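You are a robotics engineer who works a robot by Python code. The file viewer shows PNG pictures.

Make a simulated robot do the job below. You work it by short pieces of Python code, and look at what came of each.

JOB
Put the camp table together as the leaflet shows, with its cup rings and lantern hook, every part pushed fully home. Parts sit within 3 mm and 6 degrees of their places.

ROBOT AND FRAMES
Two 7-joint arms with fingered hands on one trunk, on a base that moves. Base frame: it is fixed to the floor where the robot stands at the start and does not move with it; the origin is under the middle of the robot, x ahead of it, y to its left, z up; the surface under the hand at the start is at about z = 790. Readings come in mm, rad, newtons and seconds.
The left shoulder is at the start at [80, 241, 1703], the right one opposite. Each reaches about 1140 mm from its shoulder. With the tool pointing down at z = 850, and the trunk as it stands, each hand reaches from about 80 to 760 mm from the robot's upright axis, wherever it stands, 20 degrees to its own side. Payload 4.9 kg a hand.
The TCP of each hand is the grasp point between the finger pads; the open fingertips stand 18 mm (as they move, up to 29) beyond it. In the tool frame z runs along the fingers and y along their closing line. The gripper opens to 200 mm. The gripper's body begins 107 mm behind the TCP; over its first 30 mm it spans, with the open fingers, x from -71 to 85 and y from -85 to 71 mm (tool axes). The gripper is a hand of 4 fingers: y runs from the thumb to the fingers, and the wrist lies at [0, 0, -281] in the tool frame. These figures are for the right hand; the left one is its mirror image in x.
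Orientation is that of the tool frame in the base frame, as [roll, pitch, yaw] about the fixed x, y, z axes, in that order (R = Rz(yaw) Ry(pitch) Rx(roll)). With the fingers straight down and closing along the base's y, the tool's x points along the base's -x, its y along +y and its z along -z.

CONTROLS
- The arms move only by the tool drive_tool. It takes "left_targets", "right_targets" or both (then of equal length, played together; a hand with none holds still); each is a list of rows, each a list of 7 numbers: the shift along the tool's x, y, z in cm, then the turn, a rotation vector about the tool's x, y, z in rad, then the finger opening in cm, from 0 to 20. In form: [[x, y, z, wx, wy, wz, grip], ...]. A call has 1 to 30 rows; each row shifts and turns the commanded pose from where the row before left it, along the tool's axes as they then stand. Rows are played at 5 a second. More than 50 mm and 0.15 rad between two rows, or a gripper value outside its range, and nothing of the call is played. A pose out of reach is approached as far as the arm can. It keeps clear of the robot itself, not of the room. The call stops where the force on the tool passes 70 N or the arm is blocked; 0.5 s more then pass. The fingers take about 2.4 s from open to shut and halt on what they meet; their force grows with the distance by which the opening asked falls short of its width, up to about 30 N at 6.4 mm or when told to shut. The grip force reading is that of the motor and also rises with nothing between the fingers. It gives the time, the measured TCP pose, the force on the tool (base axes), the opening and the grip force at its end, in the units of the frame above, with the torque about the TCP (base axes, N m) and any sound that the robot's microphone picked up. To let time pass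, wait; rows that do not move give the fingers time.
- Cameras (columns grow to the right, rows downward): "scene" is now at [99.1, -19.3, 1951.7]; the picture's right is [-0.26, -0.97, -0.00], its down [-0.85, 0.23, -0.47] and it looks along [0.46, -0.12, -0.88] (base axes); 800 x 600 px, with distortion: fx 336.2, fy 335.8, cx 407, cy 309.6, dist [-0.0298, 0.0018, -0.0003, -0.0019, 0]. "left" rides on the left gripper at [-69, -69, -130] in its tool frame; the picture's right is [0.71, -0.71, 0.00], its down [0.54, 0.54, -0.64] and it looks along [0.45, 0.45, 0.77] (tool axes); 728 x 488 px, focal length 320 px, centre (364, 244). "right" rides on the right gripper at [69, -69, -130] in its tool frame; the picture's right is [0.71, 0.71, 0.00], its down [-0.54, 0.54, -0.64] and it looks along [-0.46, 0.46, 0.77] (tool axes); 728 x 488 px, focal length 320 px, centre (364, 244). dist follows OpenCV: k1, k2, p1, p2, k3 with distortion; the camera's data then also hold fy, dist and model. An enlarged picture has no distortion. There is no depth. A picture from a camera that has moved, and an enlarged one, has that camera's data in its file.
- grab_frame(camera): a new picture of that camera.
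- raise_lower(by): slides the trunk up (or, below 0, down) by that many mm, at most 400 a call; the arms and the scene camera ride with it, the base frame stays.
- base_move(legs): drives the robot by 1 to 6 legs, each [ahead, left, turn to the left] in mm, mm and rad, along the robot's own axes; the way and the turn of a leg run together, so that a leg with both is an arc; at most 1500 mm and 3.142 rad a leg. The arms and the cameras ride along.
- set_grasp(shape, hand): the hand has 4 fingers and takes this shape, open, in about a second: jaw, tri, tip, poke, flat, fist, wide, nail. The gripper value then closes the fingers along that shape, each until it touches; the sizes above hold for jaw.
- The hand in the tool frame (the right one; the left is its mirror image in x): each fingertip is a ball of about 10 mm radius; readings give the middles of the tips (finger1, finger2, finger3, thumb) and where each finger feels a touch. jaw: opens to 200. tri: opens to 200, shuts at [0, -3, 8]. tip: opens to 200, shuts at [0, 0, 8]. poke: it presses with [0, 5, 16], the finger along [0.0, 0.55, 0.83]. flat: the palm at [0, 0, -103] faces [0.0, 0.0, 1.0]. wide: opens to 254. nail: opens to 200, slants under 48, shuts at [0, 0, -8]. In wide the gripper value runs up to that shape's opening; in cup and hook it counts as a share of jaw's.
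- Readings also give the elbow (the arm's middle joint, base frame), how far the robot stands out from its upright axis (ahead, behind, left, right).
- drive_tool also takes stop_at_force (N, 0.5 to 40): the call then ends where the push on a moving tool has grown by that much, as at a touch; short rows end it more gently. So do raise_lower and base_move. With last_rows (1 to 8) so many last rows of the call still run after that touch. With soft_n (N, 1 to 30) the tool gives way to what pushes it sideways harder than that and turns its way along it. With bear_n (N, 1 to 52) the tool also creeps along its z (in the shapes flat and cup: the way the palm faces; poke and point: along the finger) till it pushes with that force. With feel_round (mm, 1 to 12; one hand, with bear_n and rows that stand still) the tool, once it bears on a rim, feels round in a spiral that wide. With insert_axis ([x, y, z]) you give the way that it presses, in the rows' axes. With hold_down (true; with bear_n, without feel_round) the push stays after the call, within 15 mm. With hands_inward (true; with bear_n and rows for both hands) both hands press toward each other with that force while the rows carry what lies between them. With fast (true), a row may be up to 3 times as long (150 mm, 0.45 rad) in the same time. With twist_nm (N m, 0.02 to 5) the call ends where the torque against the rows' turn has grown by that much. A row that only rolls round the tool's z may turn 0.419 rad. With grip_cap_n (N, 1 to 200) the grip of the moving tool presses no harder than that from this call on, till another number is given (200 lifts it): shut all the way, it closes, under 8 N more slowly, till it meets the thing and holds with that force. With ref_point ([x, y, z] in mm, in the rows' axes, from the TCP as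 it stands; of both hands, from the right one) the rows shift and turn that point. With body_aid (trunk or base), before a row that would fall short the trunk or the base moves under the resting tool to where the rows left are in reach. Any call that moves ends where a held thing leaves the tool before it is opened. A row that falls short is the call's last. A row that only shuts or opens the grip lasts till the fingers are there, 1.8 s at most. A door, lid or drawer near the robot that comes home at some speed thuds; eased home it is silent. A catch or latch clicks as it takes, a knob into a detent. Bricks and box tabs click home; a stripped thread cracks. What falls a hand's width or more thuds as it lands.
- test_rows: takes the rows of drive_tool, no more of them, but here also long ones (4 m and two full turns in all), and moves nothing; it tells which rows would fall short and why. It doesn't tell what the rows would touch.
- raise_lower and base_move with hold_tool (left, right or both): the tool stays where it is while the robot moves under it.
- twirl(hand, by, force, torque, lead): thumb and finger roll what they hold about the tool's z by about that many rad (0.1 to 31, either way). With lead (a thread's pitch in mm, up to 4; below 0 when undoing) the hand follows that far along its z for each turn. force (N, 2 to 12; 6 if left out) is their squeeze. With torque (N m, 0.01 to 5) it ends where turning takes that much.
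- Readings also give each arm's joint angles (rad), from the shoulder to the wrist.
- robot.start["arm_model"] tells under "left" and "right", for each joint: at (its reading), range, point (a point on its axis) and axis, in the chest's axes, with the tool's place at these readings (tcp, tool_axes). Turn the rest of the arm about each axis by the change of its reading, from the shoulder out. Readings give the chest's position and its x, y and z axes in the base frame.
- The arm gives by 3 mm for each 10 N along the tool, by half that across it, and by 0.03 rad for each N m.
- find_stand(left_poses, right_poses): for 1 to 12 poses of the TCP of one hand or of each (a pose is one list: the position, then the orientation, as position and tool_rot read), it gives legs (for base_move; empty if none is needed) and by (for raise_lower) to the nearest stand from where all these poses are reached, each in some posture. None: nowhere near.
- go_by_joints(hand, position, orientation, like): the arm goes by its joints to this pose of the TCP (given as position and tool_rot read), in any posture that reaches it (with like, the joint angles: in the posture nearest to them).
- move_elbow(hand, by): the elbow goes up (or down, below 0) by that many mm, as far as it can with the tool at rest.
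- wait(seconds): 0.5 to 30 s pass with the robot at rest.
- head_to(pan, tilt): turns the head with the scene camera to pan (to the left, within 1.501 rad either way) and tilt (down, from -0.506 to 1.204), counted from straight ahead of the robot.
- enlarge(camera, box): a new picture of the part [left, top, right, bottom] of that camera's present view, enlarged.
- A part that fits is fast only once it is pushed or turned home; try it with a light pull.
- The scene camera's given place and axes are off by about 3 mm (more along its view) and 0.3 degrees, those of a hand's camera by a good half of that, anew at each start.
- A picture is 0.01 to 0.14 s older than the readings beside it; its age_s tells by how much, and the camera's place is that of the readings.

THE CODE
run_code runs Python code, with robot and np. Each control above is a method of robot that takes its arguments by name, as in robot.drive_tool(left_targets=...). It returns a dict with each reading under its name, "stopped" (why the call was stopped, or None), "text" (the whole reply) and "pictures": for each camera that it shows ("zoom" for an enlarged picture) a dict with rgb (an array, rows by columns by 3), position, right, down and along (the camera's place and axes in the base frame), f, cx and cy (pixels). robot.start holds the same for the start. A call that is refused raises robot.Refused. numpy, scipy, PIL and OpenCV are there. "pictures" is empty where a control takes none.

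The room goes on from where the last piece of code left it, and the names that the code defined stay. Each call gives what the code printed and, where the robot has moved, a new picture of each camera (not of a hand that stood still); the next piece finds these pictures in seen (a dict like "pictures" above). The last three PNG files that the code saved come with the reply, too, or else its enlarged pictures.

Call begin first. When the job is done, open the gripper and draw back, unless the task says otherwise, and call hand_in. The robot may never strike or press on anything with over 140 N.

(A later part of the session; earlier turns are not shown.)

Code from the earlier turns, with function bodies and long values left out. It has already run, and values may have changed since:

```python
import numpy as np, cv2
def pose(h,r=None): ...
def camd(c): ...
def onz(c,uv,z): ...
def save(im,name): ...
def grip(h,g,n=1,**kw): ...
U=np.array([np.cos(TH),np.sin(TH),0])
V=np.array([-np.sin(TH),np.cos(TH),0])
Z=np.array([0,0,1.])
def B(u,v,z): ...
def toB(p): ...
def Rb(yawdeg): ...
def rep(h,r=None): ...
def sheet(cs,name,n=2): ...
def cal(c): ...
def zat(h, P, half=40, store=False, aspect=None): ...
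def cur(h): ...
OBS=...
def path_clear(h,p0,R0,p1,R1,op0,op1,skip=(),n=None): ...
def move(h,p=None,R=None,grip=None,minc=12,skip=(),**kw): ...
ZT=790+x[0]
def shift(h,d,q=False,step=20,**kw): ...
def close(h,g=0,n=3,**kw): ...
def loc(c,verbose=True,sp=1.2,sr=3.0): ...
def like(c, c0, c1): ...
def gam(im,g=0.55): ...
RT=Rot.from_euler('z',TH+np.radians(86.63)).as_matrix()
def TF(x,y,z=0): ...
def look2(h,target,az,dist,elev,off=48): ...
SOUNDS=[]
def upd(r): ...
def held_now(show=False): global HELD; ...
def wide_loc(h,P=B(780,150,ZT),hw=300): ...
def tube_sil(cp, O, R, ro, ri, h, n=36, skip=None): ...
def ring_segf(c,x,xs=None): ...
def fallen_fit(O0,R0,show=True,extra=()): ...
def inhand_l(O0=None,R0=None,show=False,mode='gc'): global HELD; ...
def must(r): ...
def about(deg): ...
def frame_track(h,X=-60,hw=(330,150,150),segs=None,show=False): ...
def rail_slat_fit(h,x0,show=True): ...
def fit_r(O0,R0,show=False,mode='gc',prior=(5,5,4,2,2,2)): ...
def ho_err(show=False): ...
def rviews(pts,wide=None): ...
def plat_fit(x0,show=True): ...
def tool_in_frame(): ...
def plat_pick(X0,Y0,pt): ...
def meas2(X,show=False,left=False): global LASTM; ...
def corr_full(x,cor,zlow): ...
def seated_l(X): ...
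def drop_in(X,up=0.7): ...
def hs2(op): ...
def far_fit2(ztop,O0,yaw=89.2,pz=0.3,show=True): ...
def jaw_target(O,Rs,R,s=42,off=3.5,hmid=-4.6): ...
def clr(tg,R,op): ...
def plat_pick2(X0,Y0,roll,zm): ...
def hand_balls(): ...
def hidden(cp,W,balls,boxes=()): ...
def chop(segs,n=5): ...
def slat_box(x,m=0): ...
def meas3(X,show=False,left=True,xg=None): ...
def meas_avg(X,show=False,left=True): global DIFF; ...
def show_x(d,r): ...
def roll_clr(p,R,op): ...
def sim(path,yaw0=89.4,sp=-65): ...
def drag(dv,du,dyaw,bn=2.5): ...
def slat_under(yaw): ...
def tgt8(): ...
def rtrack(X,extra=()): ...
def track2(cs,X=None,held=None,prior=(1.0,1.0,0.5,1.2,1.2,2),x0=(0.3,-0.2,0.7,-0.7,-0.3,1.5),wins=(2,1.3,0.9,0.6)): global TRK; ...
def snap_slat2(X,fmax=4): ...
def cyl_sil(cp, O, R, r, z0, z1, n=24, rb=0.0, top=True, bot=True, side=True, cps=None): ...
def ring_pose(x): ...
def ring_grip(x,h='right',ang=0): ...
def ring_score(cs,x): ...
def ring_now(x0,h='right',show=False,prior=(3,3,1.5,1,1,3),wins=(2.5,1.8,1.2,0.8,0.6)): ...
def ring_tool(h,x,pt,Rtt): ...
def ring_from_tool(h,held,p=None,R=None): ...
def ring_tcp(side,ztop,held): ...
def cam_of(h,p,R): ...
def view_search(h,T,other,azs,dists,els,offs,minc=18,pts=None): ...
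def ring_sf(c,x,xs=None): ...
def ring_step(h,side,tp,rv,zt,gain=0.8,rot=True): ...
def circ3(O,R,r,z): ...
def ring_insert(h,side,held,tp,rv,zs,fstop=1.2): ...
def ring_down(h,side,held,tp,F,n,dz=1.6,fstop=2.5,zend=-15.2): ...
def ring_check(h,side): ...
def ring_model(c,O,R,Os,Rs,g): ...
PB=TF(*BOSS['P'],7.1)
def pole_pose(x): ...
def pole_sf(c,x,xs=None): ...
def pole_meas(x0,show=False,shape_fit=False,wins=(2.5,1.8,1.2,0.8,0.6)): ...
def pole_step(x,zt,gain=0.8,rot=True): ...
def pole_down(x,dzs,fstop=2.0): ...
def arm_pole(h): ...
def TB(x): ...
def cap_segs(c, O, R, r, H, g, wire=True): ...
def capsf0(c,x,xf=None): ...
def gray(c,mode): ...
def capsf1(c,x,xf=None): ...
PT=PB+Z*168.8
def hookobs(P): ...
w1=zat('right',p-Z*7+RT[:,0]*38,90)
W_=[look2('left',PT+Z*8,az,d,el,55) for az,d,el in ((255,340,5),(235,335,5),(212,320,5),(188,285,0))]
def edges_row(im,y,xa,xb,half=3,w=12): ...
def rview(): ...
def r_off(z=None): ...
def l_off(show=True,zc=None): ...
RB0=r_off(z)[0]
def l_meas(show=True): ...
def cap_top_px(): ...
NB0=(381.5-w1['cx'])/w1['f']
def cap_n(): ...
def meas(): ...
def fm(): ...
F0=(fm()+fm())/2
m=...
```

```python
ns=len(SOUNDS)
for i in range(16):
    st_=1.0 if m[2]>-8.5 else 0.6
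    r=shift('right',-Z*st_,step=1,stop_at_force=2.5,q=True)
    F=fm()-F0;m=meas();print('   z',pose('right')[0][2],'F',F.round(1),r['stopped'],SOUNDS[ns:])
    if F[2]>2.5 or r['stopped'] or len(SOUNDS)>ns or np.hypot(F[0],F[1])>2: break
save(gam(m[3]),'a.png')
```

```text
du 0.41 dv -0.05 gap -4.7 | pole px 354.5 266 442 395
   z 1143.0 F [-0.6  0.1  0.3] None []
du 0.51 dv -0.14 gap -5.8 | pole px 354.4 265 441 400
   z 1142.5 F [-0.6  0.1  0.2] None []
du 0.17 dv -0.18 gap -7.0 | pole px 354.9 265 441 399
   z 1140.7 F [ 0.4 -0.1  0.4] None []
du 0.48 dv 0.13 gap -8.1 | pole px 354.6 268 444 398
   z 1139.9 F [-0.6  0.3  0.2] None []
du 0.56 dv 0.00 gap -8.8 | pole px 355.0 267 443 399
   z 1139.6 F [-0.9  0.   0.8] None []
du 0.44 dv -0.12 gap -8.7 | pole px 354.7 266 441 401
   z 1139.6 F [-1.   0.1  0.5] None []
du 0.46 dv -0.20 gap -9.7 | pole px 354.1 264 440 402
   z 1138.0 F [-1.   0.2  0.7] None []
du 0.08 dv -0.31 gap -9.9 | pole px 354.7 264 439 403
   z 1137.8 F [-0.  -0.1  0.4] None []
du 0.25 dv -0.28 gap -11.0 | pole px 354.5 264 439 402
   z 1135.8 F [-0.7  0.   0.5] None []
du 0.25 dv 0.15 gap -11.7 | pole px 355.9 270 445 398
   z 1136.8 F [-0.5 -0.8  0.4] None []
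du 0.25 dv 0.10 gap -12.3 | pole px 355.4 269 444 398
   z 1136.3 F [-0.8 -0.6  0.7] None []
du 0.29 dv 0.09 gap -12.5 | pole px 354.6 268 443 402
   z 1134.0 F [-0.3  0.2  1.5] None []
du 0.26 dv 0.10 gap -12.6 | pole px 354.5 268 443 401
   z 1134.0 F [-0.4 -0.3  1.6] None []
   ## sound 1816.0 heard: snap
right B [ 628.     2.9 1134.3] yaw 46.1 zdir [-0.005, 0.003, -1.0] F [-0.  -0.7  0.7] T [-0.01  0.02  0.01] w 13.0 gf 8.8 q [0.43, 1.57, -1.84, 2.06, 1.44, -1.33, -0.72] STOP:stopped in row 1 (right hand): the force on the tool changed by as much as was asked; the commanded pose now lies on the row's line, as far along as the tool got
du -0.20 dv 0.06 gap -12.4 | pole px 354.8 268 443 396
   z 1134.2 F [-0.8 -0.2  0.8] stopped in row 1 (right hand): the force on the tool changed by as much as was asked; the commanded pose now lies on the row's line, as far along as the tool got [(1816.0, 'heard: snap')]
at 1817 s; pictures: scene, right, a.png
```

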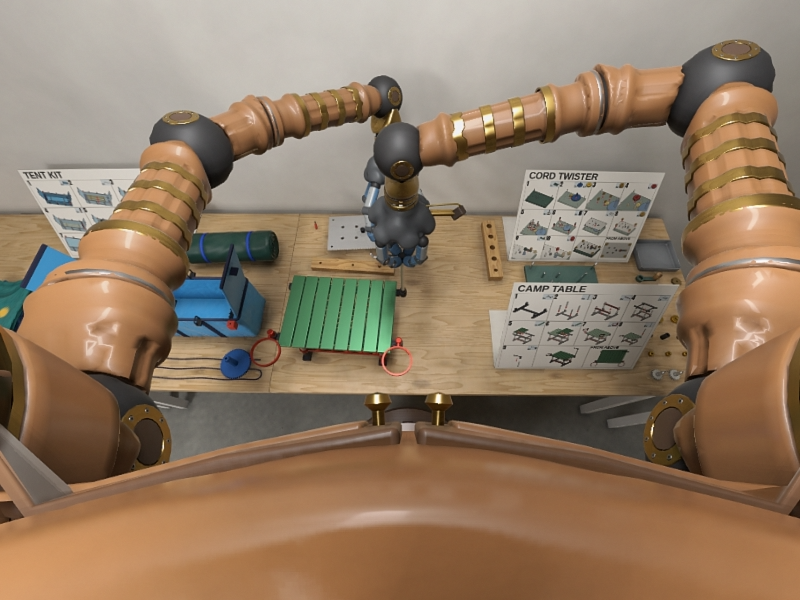

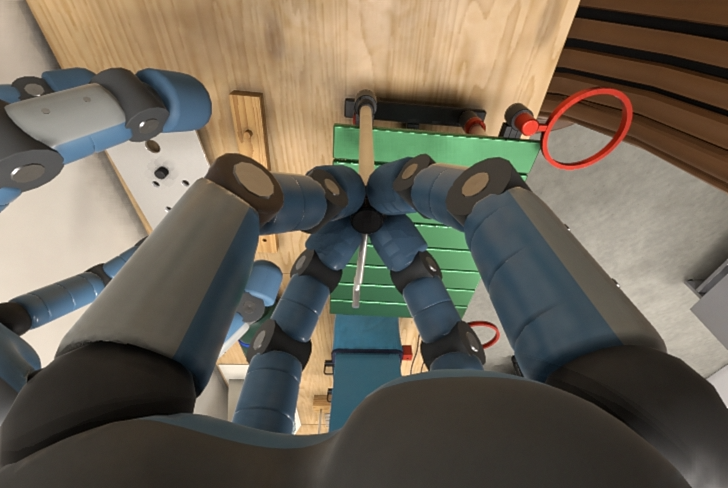

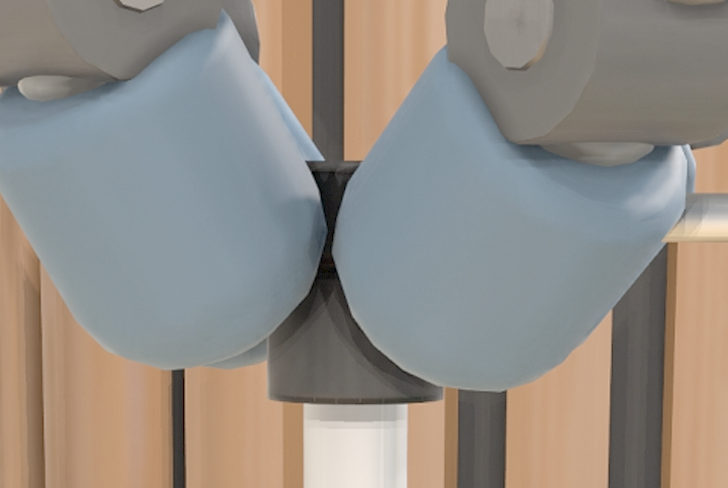

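```python
r=close('right',0,3,grip_cap_n=4)
r=grip('right',2.2,3);r=grip('right',3.6,3);rep('right',r);print(r.get('right_touch'))
m=meas()
r=shift('right',Z*30,step=8,stop_at_force=2)
print(r.get('right_touch'),SOUNDS[-3:])
a1=zat('left',PT+Z*4,40);a2=zat('left',PT+V*30,100)
p,R=pose('right');w1=zat('right',PT+Z*5+RT[:,0]*38,90)
sheet([gam(a1['rgb'])[::-1,::-1],gam(a2['rgb'])[::-1,::-1],gam(w1['rgb'])],'a.png')
```

```text
right B [ 628.1    3.1 1134.5] yaw 46.3 zdir [-0.005, 0.003, -1.0] F [-0.9 -0.5  0.4] T [0.02 0.01 0.  ] w 13.6 gf 3.1 q [0.43, 1.57, -1.84, 2.06, 1.44, -1.33, -0.72] 
   tips [[15.8, -0.6, 7.7], [0.6, 17.1, 7.6], [-16.4, 0.6, 8.7], [-0.4, -15.2, 8.3]]
right B [ 628.3    3.1 1134. ] yaw 46.1 zdir [-0.005, 0.003, -1.0] F [ 0.3 -0.4  0.4] T [-0.01  0.02  0.  ] w 35.5 gf 0.1 q [0.43, 1.57, -1.84, 2.06, 1.44, -1.33, -0.72] 
None
du -0.22 dv 0.03 gap -12.3 | pole px 355.2 268 443 408
right B [ 627.6    1.5 1165.1] yaw 46.1 zdir [-0.003, 0.005, -1.0] F [-0.3 -0.2 -0.1] T [ 0.02  0.01 -0.01] w 35.5 gf 0.1 q [0.44, 1.6, -1.8, 2.08, 1.48, -1.36, -0.72] 
None [(1641.1, 'heard: snap'), (1726.3, 'heard: snap'), (1816.0, 'heard: snap')]
at 1822 s; pictures: scene, right, a.png
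```

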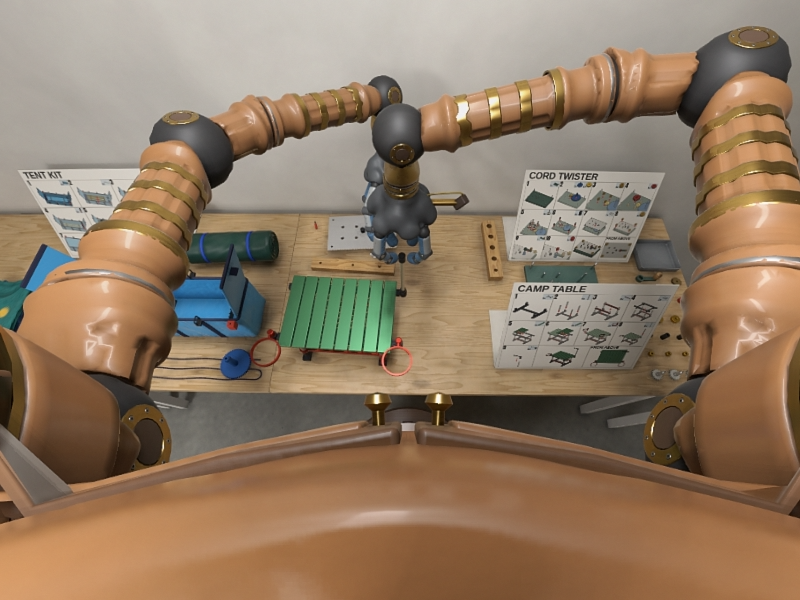

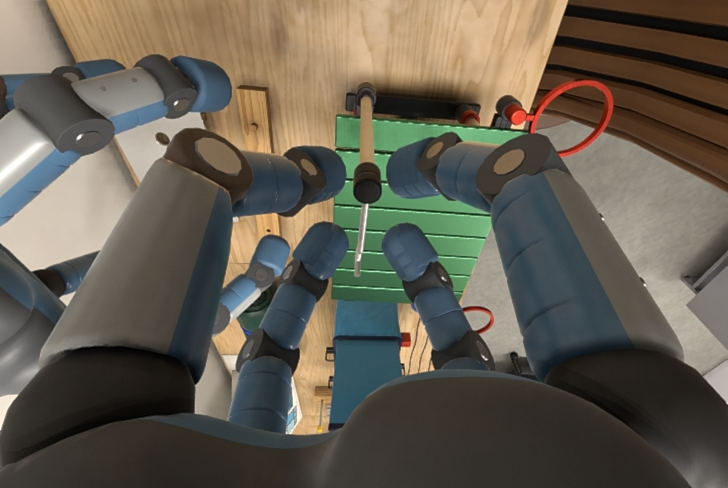

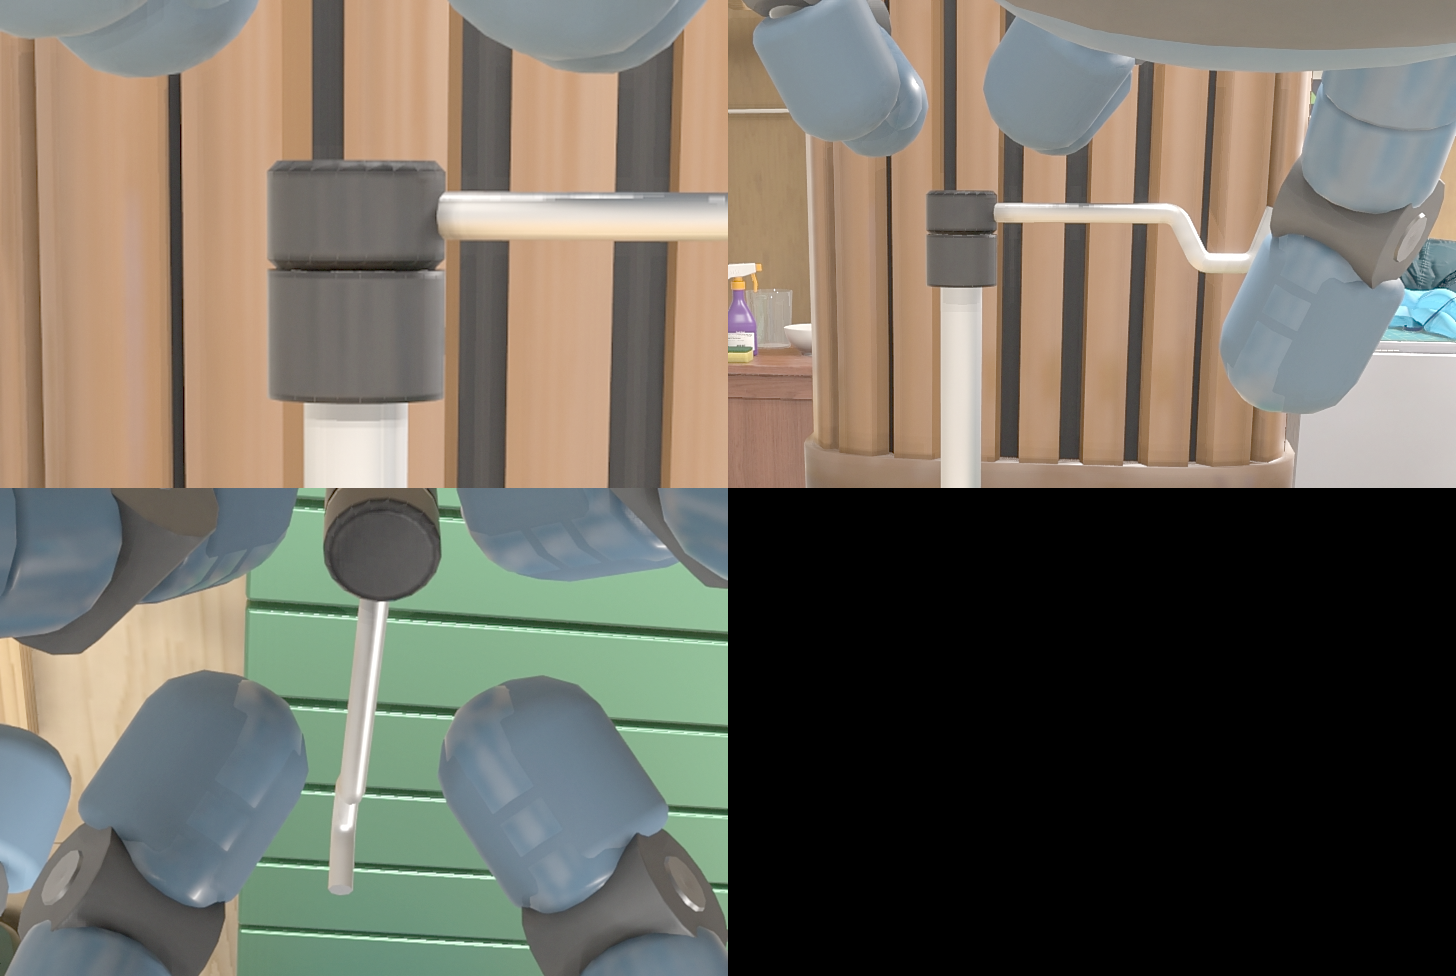

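```python
zt_=PT[2]+10.3
top=onz(w1,(382.5,549-488),zt_);tip=onz(w1,(341,889-488),zt_-5.0)
d=toB(np.ravel(tip)-np.ravel(top));print(d,'heading',np.degrees(np.arctan2(d[1],d[0])),'top - nominal',toB(np.ravel(top)-PT))
c0=zat('right',B(640,-60,ZT),340);c1=loc(c0)
fv=[like(zat('right',P,hw),c0,c1) for P,hw in ((PB,35),(TF(-110,-105,8),70),(TF(-110,105,8),70))]+[c1]
Oh,Rh=track2(fv)
print('table yaw',np.degrees(np.arctan2(Rh[:,0]@V,Rh[:,0]@U)))
w2=like(w1,c0,c1);top=onz(w2,(382.5,549-488),zt_);tip=onz(w2,(341,889-488),zt_-5.0)
d=toB(np.ravel(tip)-np.ravel(top));print('heading (same frame)',np.degrees(np.arctan2(d[1],d[0])), 'cap in table frame',Rh.T@(np.ravel(top)-Oh))
r=shift('right',Z*50,step=20,stop_at_force=4)
for p1,R1 in W_[::-1][1:]:
    r=must(move('left',p1+Z*0,R1,minc=22))
```

```text
[ 5.12 74.73 -5.  ] heading 86.07910589122032 top - nominal [ 0.79  0.21 10.3 ]
loc n 1128 corr [ 0.76 -0.85  1.39 -0.81  0.05  1.16] med 0.17
gfit [(45, 0.18), (1, 0.12), (15, 0.18), (16, 0.05), (13, 0.31), (66, 0.39), (49, 0.23)]
track2 [ 0.25 -0.02  0.26 -1.18 -0.57 -1.28]
table yaw 86.55654568315781
heading (same frame) 86.03880460577925 cap in table frame [-165.67  -74.73  185.7 ]
right B [ 626.     2.4 1214.5] yaw 46.1 zdir [-0.003, 0.005, -1.0] F [-0.3  0.   0. ] T [-0.    0.01  0.01] w 35.5 gf 0.1 q [0.45, 1.66, -1.71, 2.1, 1.58, -1.4, -0.73] 
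left B [ 770.4   93.4 1094.6] yaw 72.9 zdir [-0.427, -0.264, -0.865] F [-0.9 -0.2  1. ] T [ 0.    0.02 -0.05] w 139.2 gf 0.1 q [0.56, 1.36, -1.74, 1.34, 1.91, -1.49, -2.64] 
left B [ 733.1  153.9 1096.6] yaw 96.0 zdir [-0.287, -0.412, -0.864] F [ 0.9 -1.1  0. ] T [-0.01 -0.02  0.05] w 139.2 gf 0.1 q [0.86, 1.35, -1.77, 1.64, 1.87, -1.31, -2.27] 
left B [ 674.5  188.2 1098. ] yaw 116.5 zdir [-0.125, -0.48, -0.869] F [ 0.3  0.7 -0.4] T [-0.    0.01 -0.01] w 139.2 gf 0.0 q [1.11, 1.37, -1.84, 1.93, 1.74, -1.12, -1.9]
at 1828 s; pictures: scene, right, left, 8157_zoom.png, 8159_zoom.png, 8161_zoom.png
```

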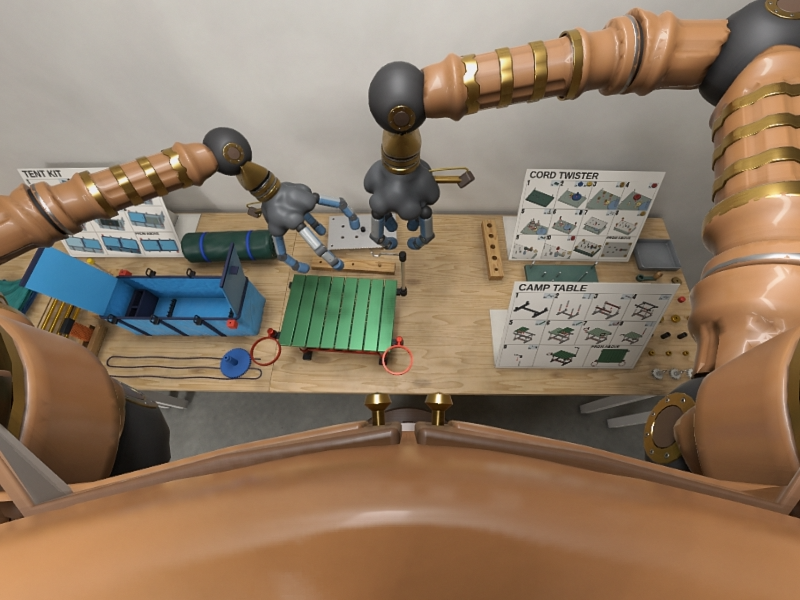

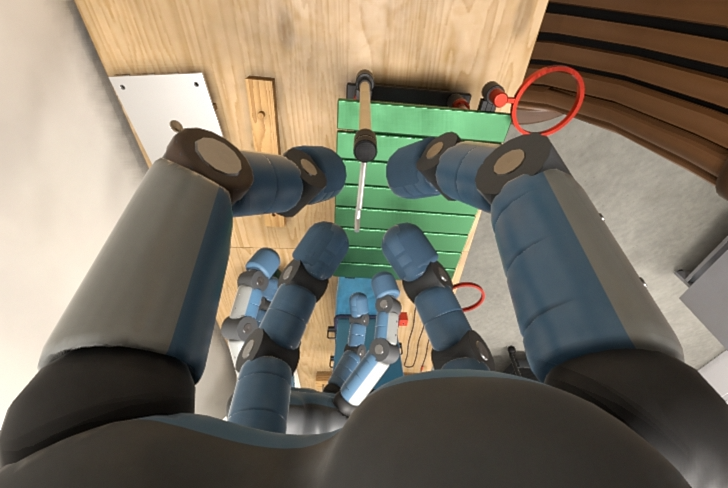

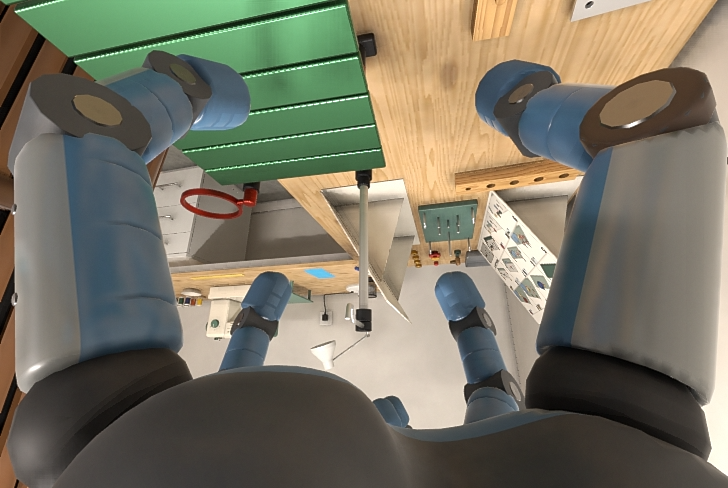

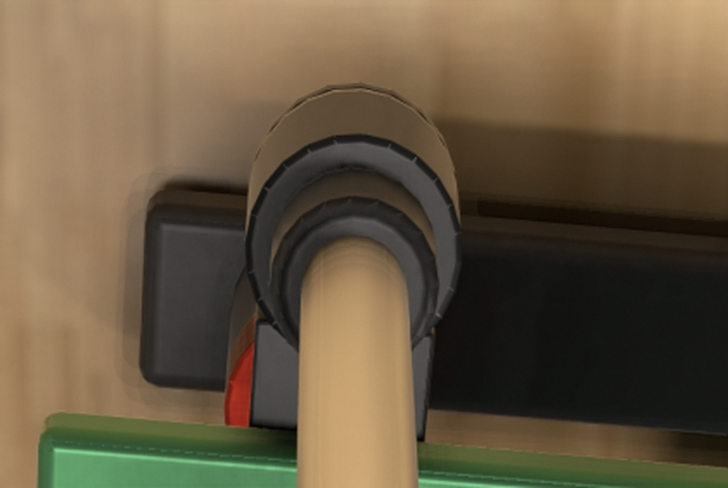

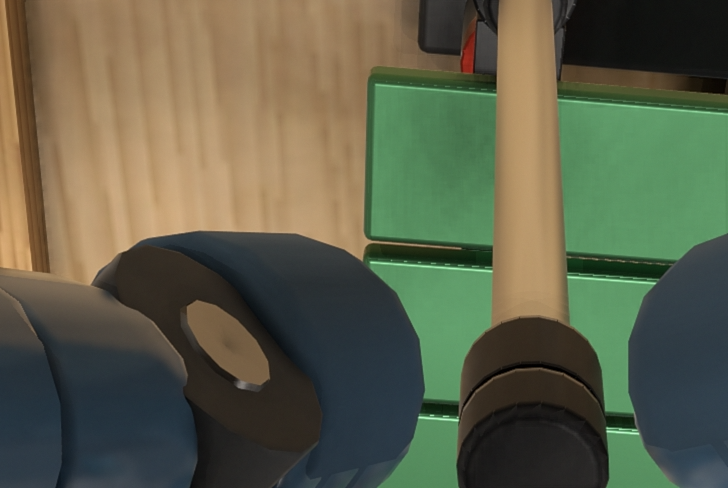

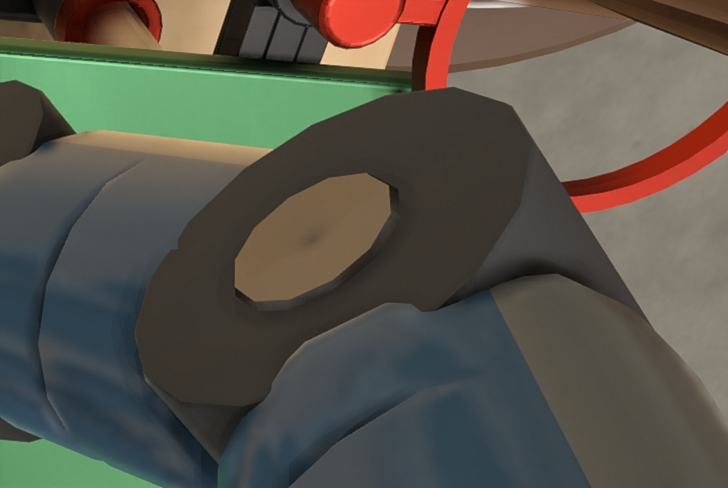

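```python
OBS.pop('hookw',None)
def hookobs2(P):
    a=PT+Z*3;d=RT[:,0];t=np.clip((P-a)@d,0,75)
    return np.linalg.norm(P-a-t[:,None]*d,axis=1)-14
OBS['hook']=hookobs2
r=must(move('left',B(660,300,1180),Rb(120),minc=20))
r=must(move('right',B(640,-170,1230),Rb(45),grip=12,minc=20))
print(SOUNDS)
z=camd(robot.enlarge(camera='scene',box=[240,240,430,382])['pictures']['zoom']);save(z['rgb'],'a.png')
z=camd(robot.enlarge(camera='scene',box=[535,335,645,375])['pictures']['zoom']);save(z['rgb'],'b.png')
```

```text
left B [ 659.9  299.6 1181.3] yaw 119.8 zdir [-0.001, -0.0, -1.0] F [-0.5  0.3 -0.6] T [ 0.01 -0.02 -0.01] w 139.2 gf 0.0 q [1.12, 1.72, -1.83, 2.16, 1.54, -1.27, -1.6] 
right B [ 639.9 -168.4 1231.6] yaw 45.3 zdir [0.001, 0.0, -1.0] F [-0.5 -0.  -0.6] T [ 0.03 -0.01 -0.03] w 119.2 gf 0.0 q [0.86, 1.71, -1.69, 2.24, 1.6, -1.39, -0.98] 
[(867.4, 'heard: snap'), (904.2, 'heard: snap'), (944.7, 'heard: snap'), (1170.1, 'heard: snap'), (1259.7, 'heard: snap'), (1367.5, 'heard: snap'), (1493.1, 'heard: snap'), (1567.3, 'heard: snap'), (1641.1, 'heard: snap'), (1726.3, 'heard: snap'), (1816.0, 'heard: snap')]
at 1832 s; pictures: scene, right, left, a.png, b.png
```

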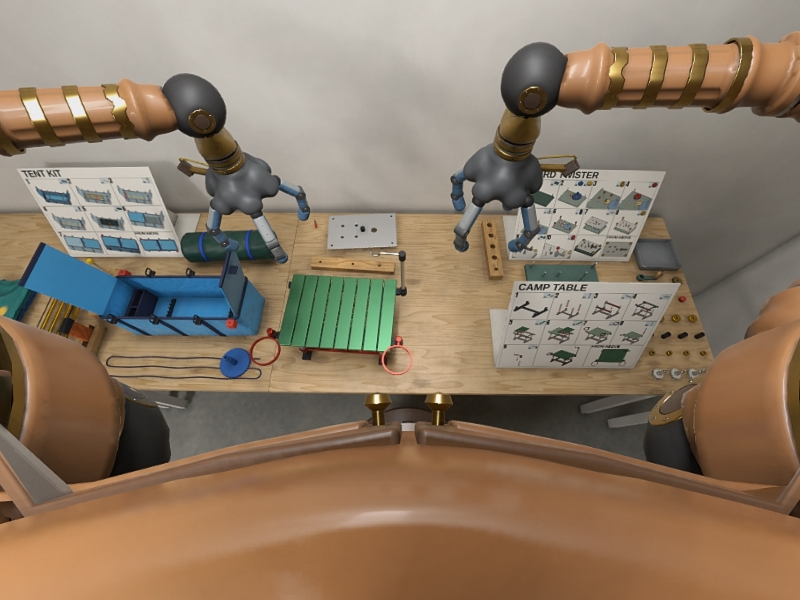

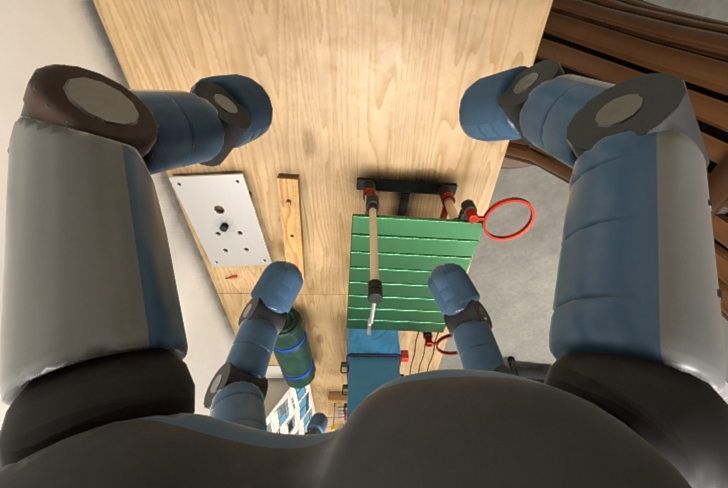

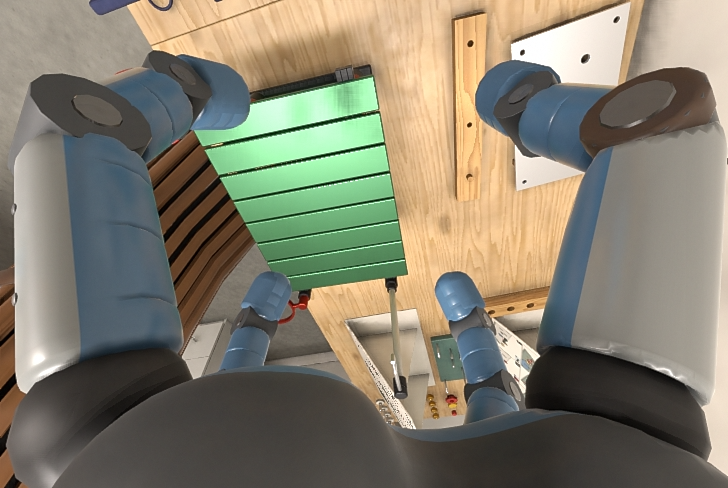

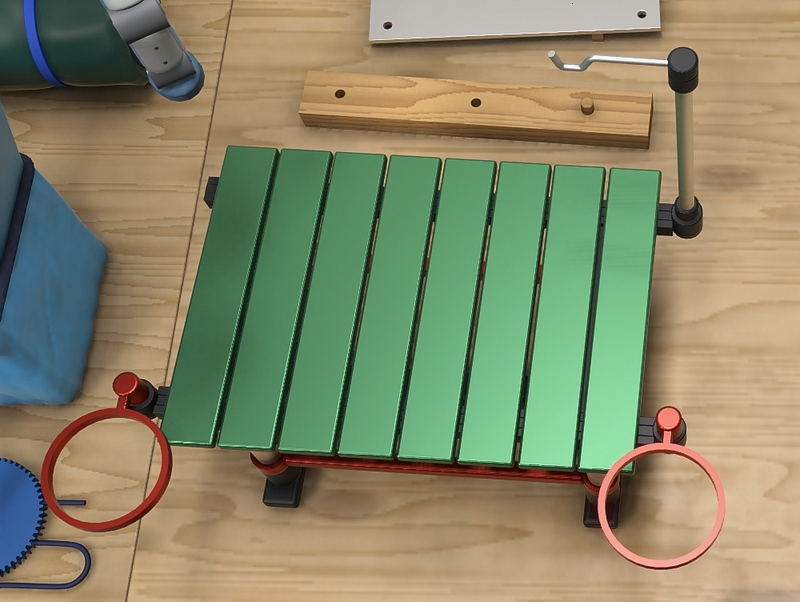

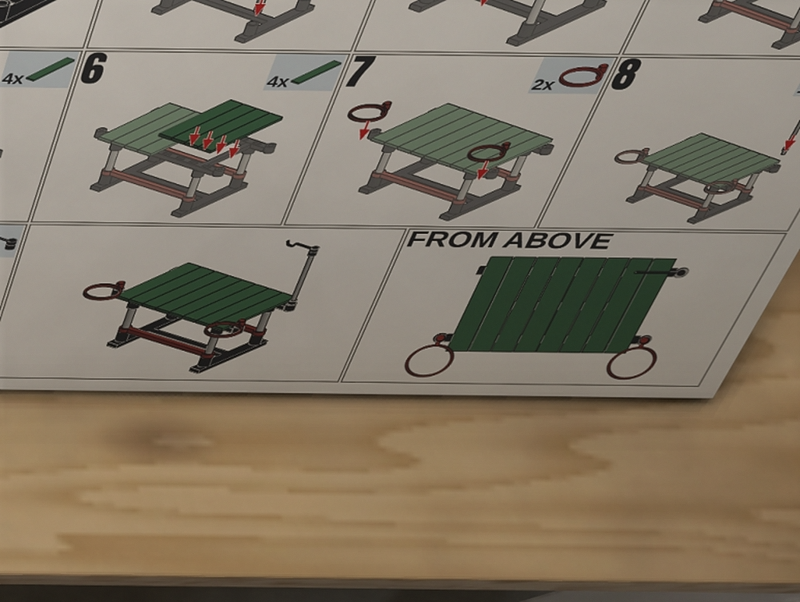

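```python
T=TF(-120,0,-40)
pL,RL=pose('left')
res=view_search('right',T,(pL,RL,'jaw',140),[45,60,80,100,120],[320,380],[10,20],[48,55],minc=35)
for x in res: print(x)
pR,RR=pose('right')
res=view_search('left',TF(0,-75,-40),(pR,RR,'jaw',120),[200,215,230],[360,420],[12,20],[48,55],minc=35)
for x in res: print('L',x)
```

```text
Traceback (most recent call last):
  File "code258", line 14, in view_search
    c=min(_clear(h,p,R,'jaw',140).values());co=(np.linalg.norm(P[:,None]-Po[None,:,:3],axis=2)-s[:,3][:,None]-Po[None,:,3]).min()
          ~~~~~~^^^^^^^^^^^^^^^^^
  File "code31", line 33, in clear
    return {k:round(float((f(P)-s[:,3]).min()),1) for k,f in (obs or OBS).items()}
                           ~^^^
  File "code158", line 6, in <lambda>
    OBS['roll']=lambda P:d_roll(P)
                         ~~~~~~^^^
  File "code157", line 14, in d_cyl
    rr=np.linalg.norm(P-a-np.outer(t,d),axis=1)-RL[3]-2;ax=np.maximum(-t,t-L)
                                                ~~^^^
IndexError: index 3 is out of bounds for axis 0 with size 3
at 1832 s; pictures: none, as the robot has not moved
```

```python
c=cur('scene')
a=np.ravel(onz(c,(184,247),ZT+45));b=np.ravel(onz(c,(277,245),ZT+45));print(toB(a),toB(b))
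def roll2(P,a=a,b=b):
    d=(b-a)/np.linalg.norm(b-a);t=np.clip((P-a)@d,0,np.linalg.norm(b-a))
    return np.linalg.norm(P-a-t[:,None]*d,axis=1)-55
OBS['roll']=roll2
pLf,RLf=pose('left')
res=view_search('right',T,(pLf,RLf,'jaw',140),[45,60,80,100,120],[320,380],[10,20],[48,55],minc=35)
for x in res: print(x)
pRt,RRt=pose('right')
res=view_search('left',TF(0,-75,-40),(pRt,RRt,'jaw',120),[200,215,230],[360,420],[12,20],[48,55],minc=35)
for x in res: print('L',x)
```

```text
[844.13 745.69 836.41] [853.08 430.18 836.41]
(60, 380, 10, 55, array([ 440., -147.,  897.]), 35, 415, 'right hand would fall short: row 12 (row 12: joint 3 at its ')
(120, 380, 10, 48, array([ 667., -140.,  915.]), 67, 337, 'every row is in reach\nright fingertips at the last pose, as ')
(120, 380, 10, 55, array([ 671., -147.,  897.]), 73, 348, 'every row is in reach\nright fingertips at the last pose, as ')
(120, 380, 20, 48, array([ 664., -135.,  953.]), 60, 308, 'every row is in reach\nright fingertips at the last pose, as ')
(120, 380, 20, 55, array([ 670., -145.,  937.]), 64, 321, 'every row is in reach\nright fingertips at the last pose, as ')
L (200, 360, 12, 55, array([836., 241., 900.]), 42, 380, 'left hand would fall short: row 11, 12 (row 11: joint 7 at i')
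L (200, 360, 20, 48, array([824., 237., 946.]), 56, 345, 'left hand would fall short: row 12 (row 12: joint 7 at its e')
L (200, 360, 20, 55, array([835., 241., 930.]), 57, 360, 'left hand would fall short: row 12 (row 12: joint 7 at its e')
L (215, 360, 20, 48, array([800., 283., 946.]), 36, 378, 'every row is in reach\nleft fingertips at the last pose, as n')
L (215, 420, 20, 48, array([846., 315., 967.]), 42, 410, 'left hand would fall short: row 12 (row 12: joint 7 at its e')
L (230, 420, 20, 48, array([801., 364., 967.]), 52, 446, 'every row is in reach\nleft fingertips at the last pose, as n')
L (230, 420, 20, 55, array([809., 373., 950.]), 39, 458, 'every row is in reach\nleft fingertips at the last pose, as n')
at 1832 s; pictures: scene
```

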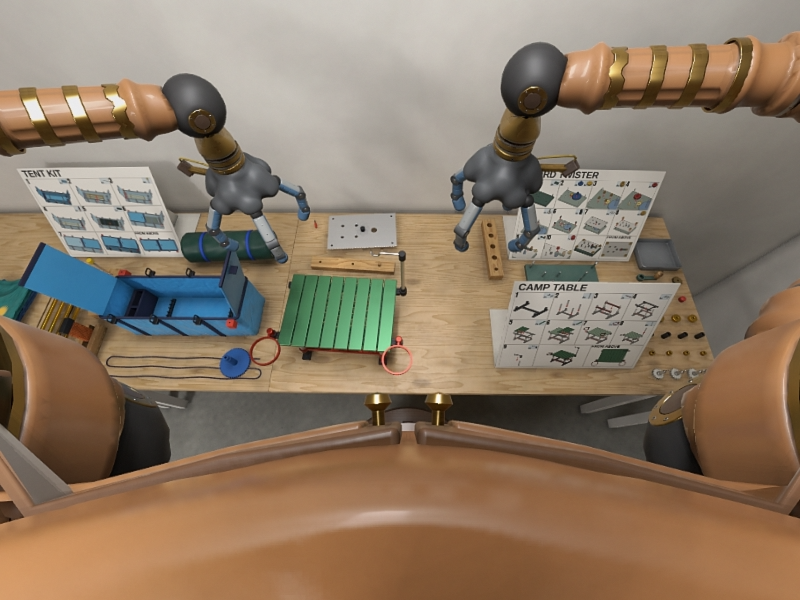

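```python
p1,R1=look2('right',T,120,380,20,48)
r=must(move('right',p1+Z*200-V*15,R1,minc=25))
r=must(move('right',p1,R1,minc=25,stop_at_force=6))
s1=[zat('right',TF(-60,0,-60),150),zat('right',TF(-120,-75,-20),70),zat('right',TF(-120,75,-20),70),zat('right',TF(-120,-75,-115),70)]
sheet([gam(c['rgb'])[::-1,::-1] for c in s1],'a.png')
r=must(move('right',p1+Z*230-V*25,R1,minc=25))
```

```text
right B [ 665.  -149.8 1154.5] yaw 77.5 zdir [-0.186, 0.328, -0.926] F [1.1 0.2 1.1] T [-0.02 -0.01  0.03] w 119.2 gf 0.1 q [0.95, 1.44, -1.74, 2.01, 1.71, -1.27, -1.86] 
right B [ 666.3 -135.5  953.9] yaw 77.2 zdir [-0.183, 0.325, -0.928] F [0.3 0.5 0.5] T [-0.   -0.02 -0.04] w 119.2 gf 0.2 q [0.88, 1.2, -1.98, 1.77, 1.48, -1.1, -1.98] 
right B [ 663.4 -159.1 1182.5] yaw 77.2 zdir [-0.182, 0.323, -0.929] F [ 0.  -0.5  0.1] T [-0.   -0.03 -0.03] w 119.2 gf 0.1 q [0.97, 1.47, -1.7, 2.03, 1.75, -1.3, -1.86]
at 1844 s; pictures: scene, right, a.png
```

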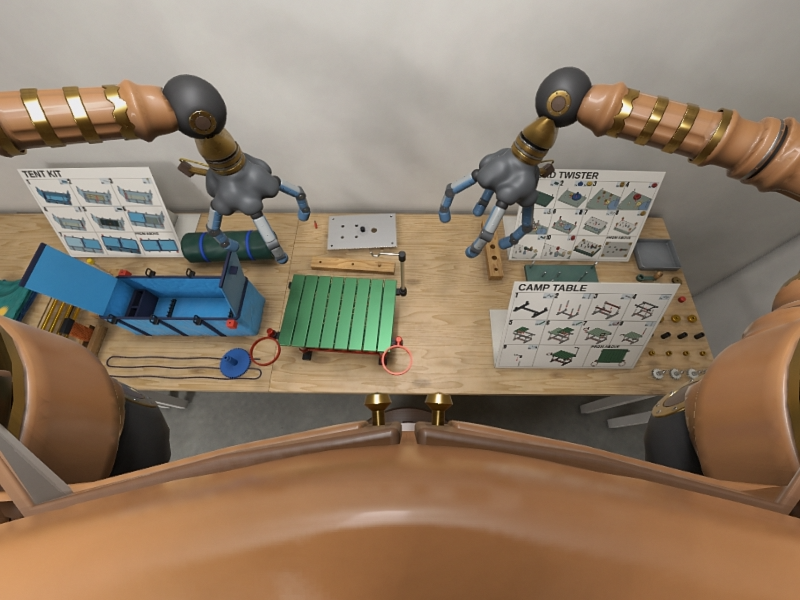

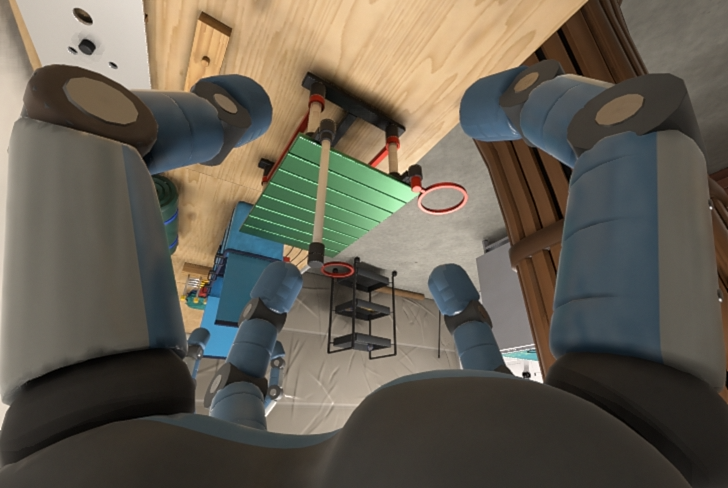

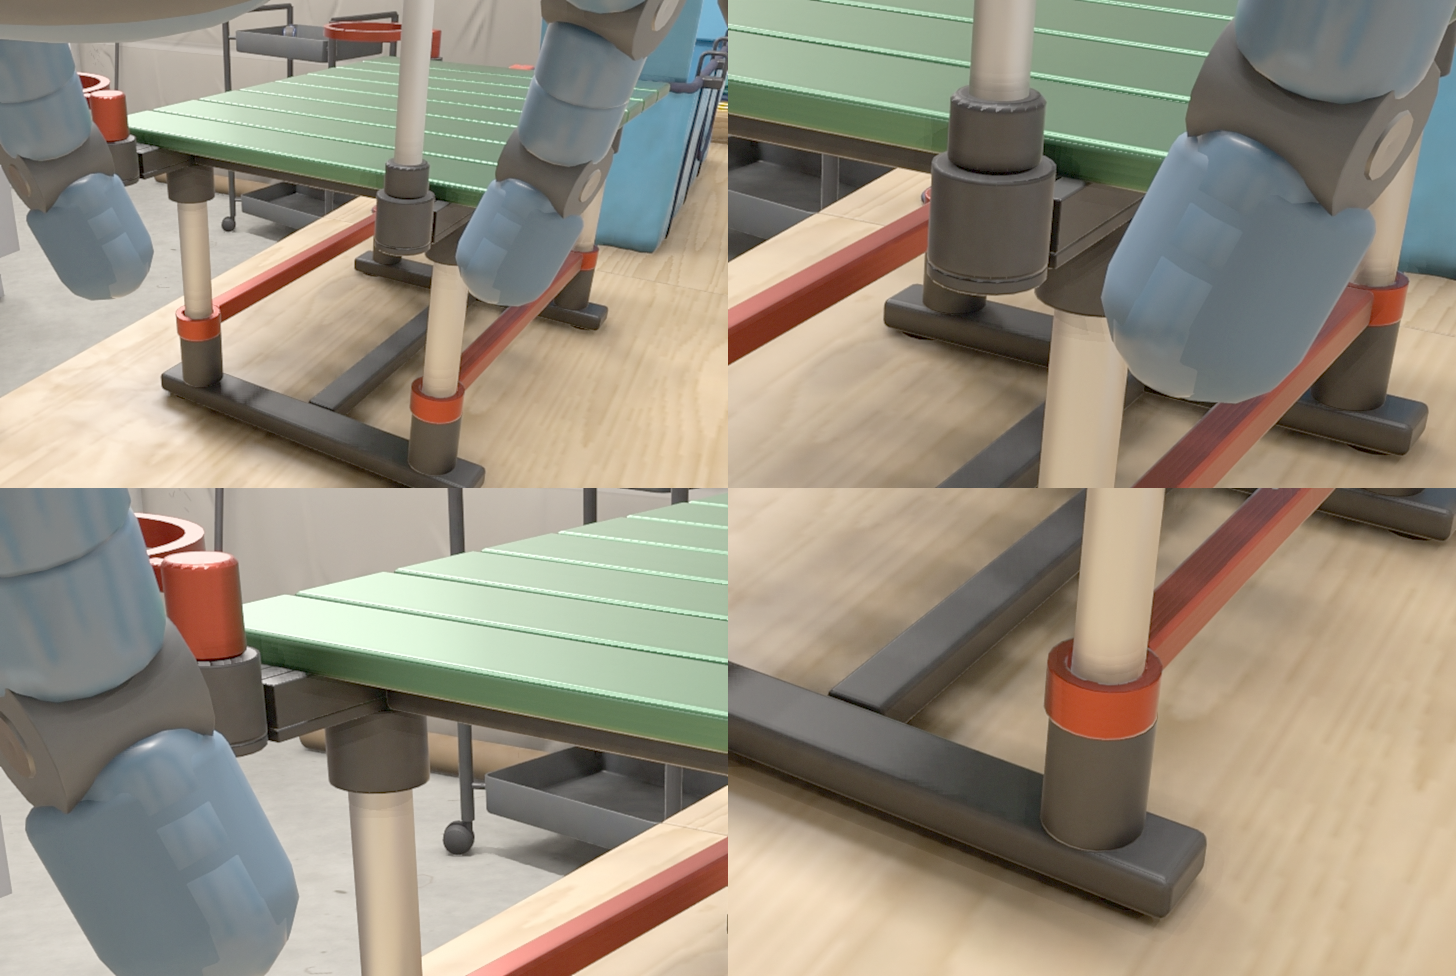

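```python
p2,R2=look2('left',TF(0,-75,-40),230,420,20,48)
print(path_clear('left',*pose('left'),B(770,320,1150),R2,140,140))
r=must(move('left',B(770,320,1150),R2,minc=25))
r=must(move('left',p2,R2,minc=25,stop_at_force=6))
s2=[zat('left',TF(20,-40,-50),150),zat('left',TF(110,-75,-15),70),zat('left',TF(-40,-100,5),70),zat('left',TF(110,-75,-115),70)]
sheet([gam(c['rgb'])[::-1,::-1] for c in s2],'b.png')
r=must(move('left',B(770,320,1150),R2,minc=25))
```

```text
{'twister': 622.5, 'camp': 505.7, 'wall': 151.3, 'flap': 33.7, 'tentbox': 200.9, 'gear': 378.8, 'roll': 235.4, 'tentleaf': 350.1, 'legFR': 313.6, 'legFL': 247.0, 'legBR': 290.3, 'legBL': 220.8, 'rack': 600.6, 'table': 186.4, 'ringR': 293.8, 'ringL': 209.0, 'pole': 224.8, 'hook': 146.9, 'other': 284.7}
left B [ 771.   319.7 1148.4] yaw 92.7 zdir [-0.243, -0.286, -0.927] F [ 0.7  0.4 -0.5] T [ 0.   -0.01  0.  ] w 139.2 gf 0.0 q [0.98, 1.53, -1.76, 1.53, 1.92, -1.44, -2.56] 
left B [801. 365. 968.] yaw 92.7 zdir [-0.241, -0.286, -0.927] F [-0.2 -0.1  0.3] T [-0.02 -0.01 -0.02] w 139.2 gf 0.1 q [0.87, 1.3, -1.86, 1.15, 1.79, -1.35, -2.83] 
left B [ 769.2  319.6 1148.3] yaw 92.8 zdir [-0.24, -0.287, -0.927] F [ 0.2 -0.1  0.2] T [ 0.   -0.04  0.  ] w 139.2 gf 0.0 q [0.98, 1.5, -1.75, 1.53, 1.88, -1.45, -2.56]
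at 1856 s; pictures: scene, left, b.png
```

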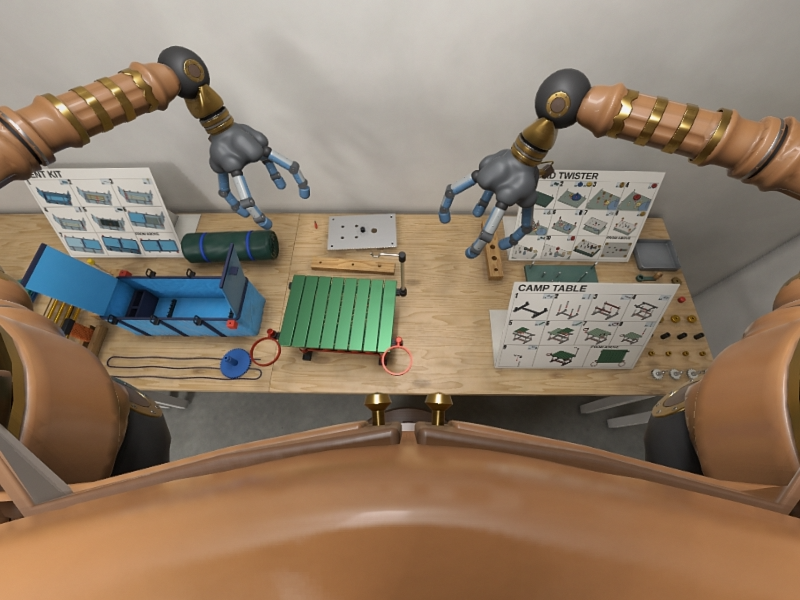

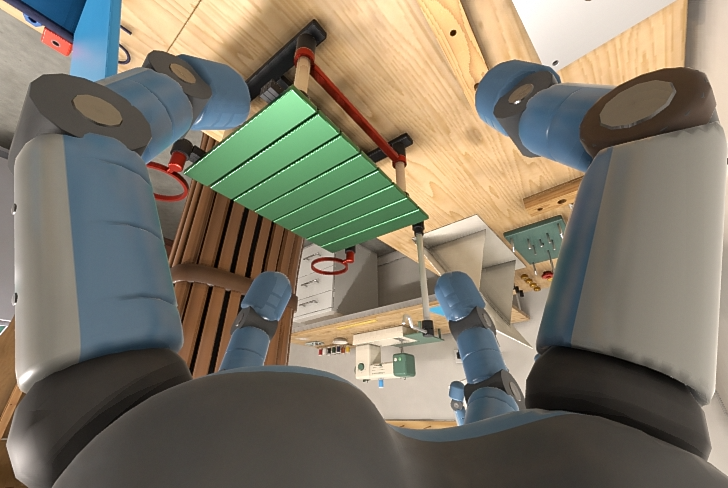

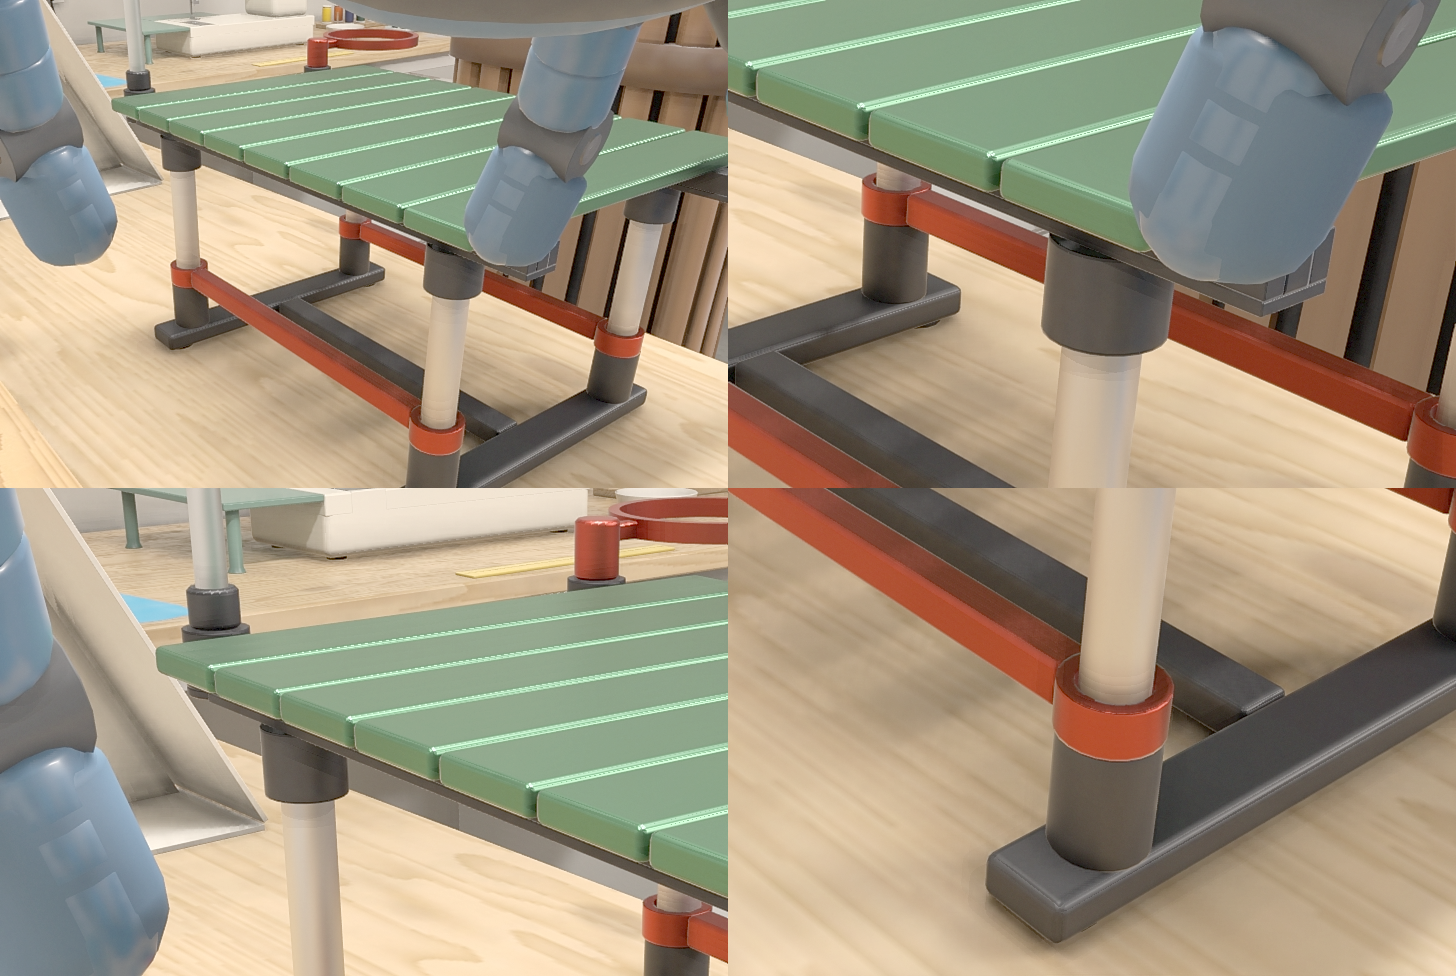

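```python
r=must(move('left',B(720,320,1270),Rb(110),minc=25))
r=must(move('right',B(660,-200,1270),Rb(60),minc=25))
r=upd(robot.wait(seconds=3));print(r['text'][-200:],SOUNDS[-2:])
z=camd(robot.enlarge(camera='scene',box=[230,205,460,378])['pictures']['zoom']);save(z['rgb'],'a.png')
```

```text
left B [ 719.7  317.5 1271.7] yaw 110.4 zdir [0.005, 0.004, -1.0] F [-0.2 -0.9  0.2] T [-0.01  0.04  0.01] w 139.2 gf 0.1 q [1.1, 1.82, -1.68, 2.0, 1.74, -1.37, -1.92] 
right B [ 660.2 -200.2 1269.6] yaw 60.0 zdir [0.004, -0.001, -1.0] F [ 1.6  0.7 -0.4] T [ 0.03  0.01 -0.02] w 119.3 gf 0.0 q [0.93, 1.77, -1.62, 2.2, 1.69, -1.41, -1.35] 

stands out: [723.0, 300.0, 699.0, 648.0]
chest position: [108.1, -41.7, 1526.3]
chest axes: [[0.9682, -0.2502, -0.0043], [0.2502, 0.9682, -0.0004], [0.0043, -0.0007, 1.0]]
head pan, tilt: [0.0, 1.15] [(1726.3, 'heard: snap'), (1816.0, 'heard: snap')]
at 1862 s; pictures: scene, right, left, a.png
```

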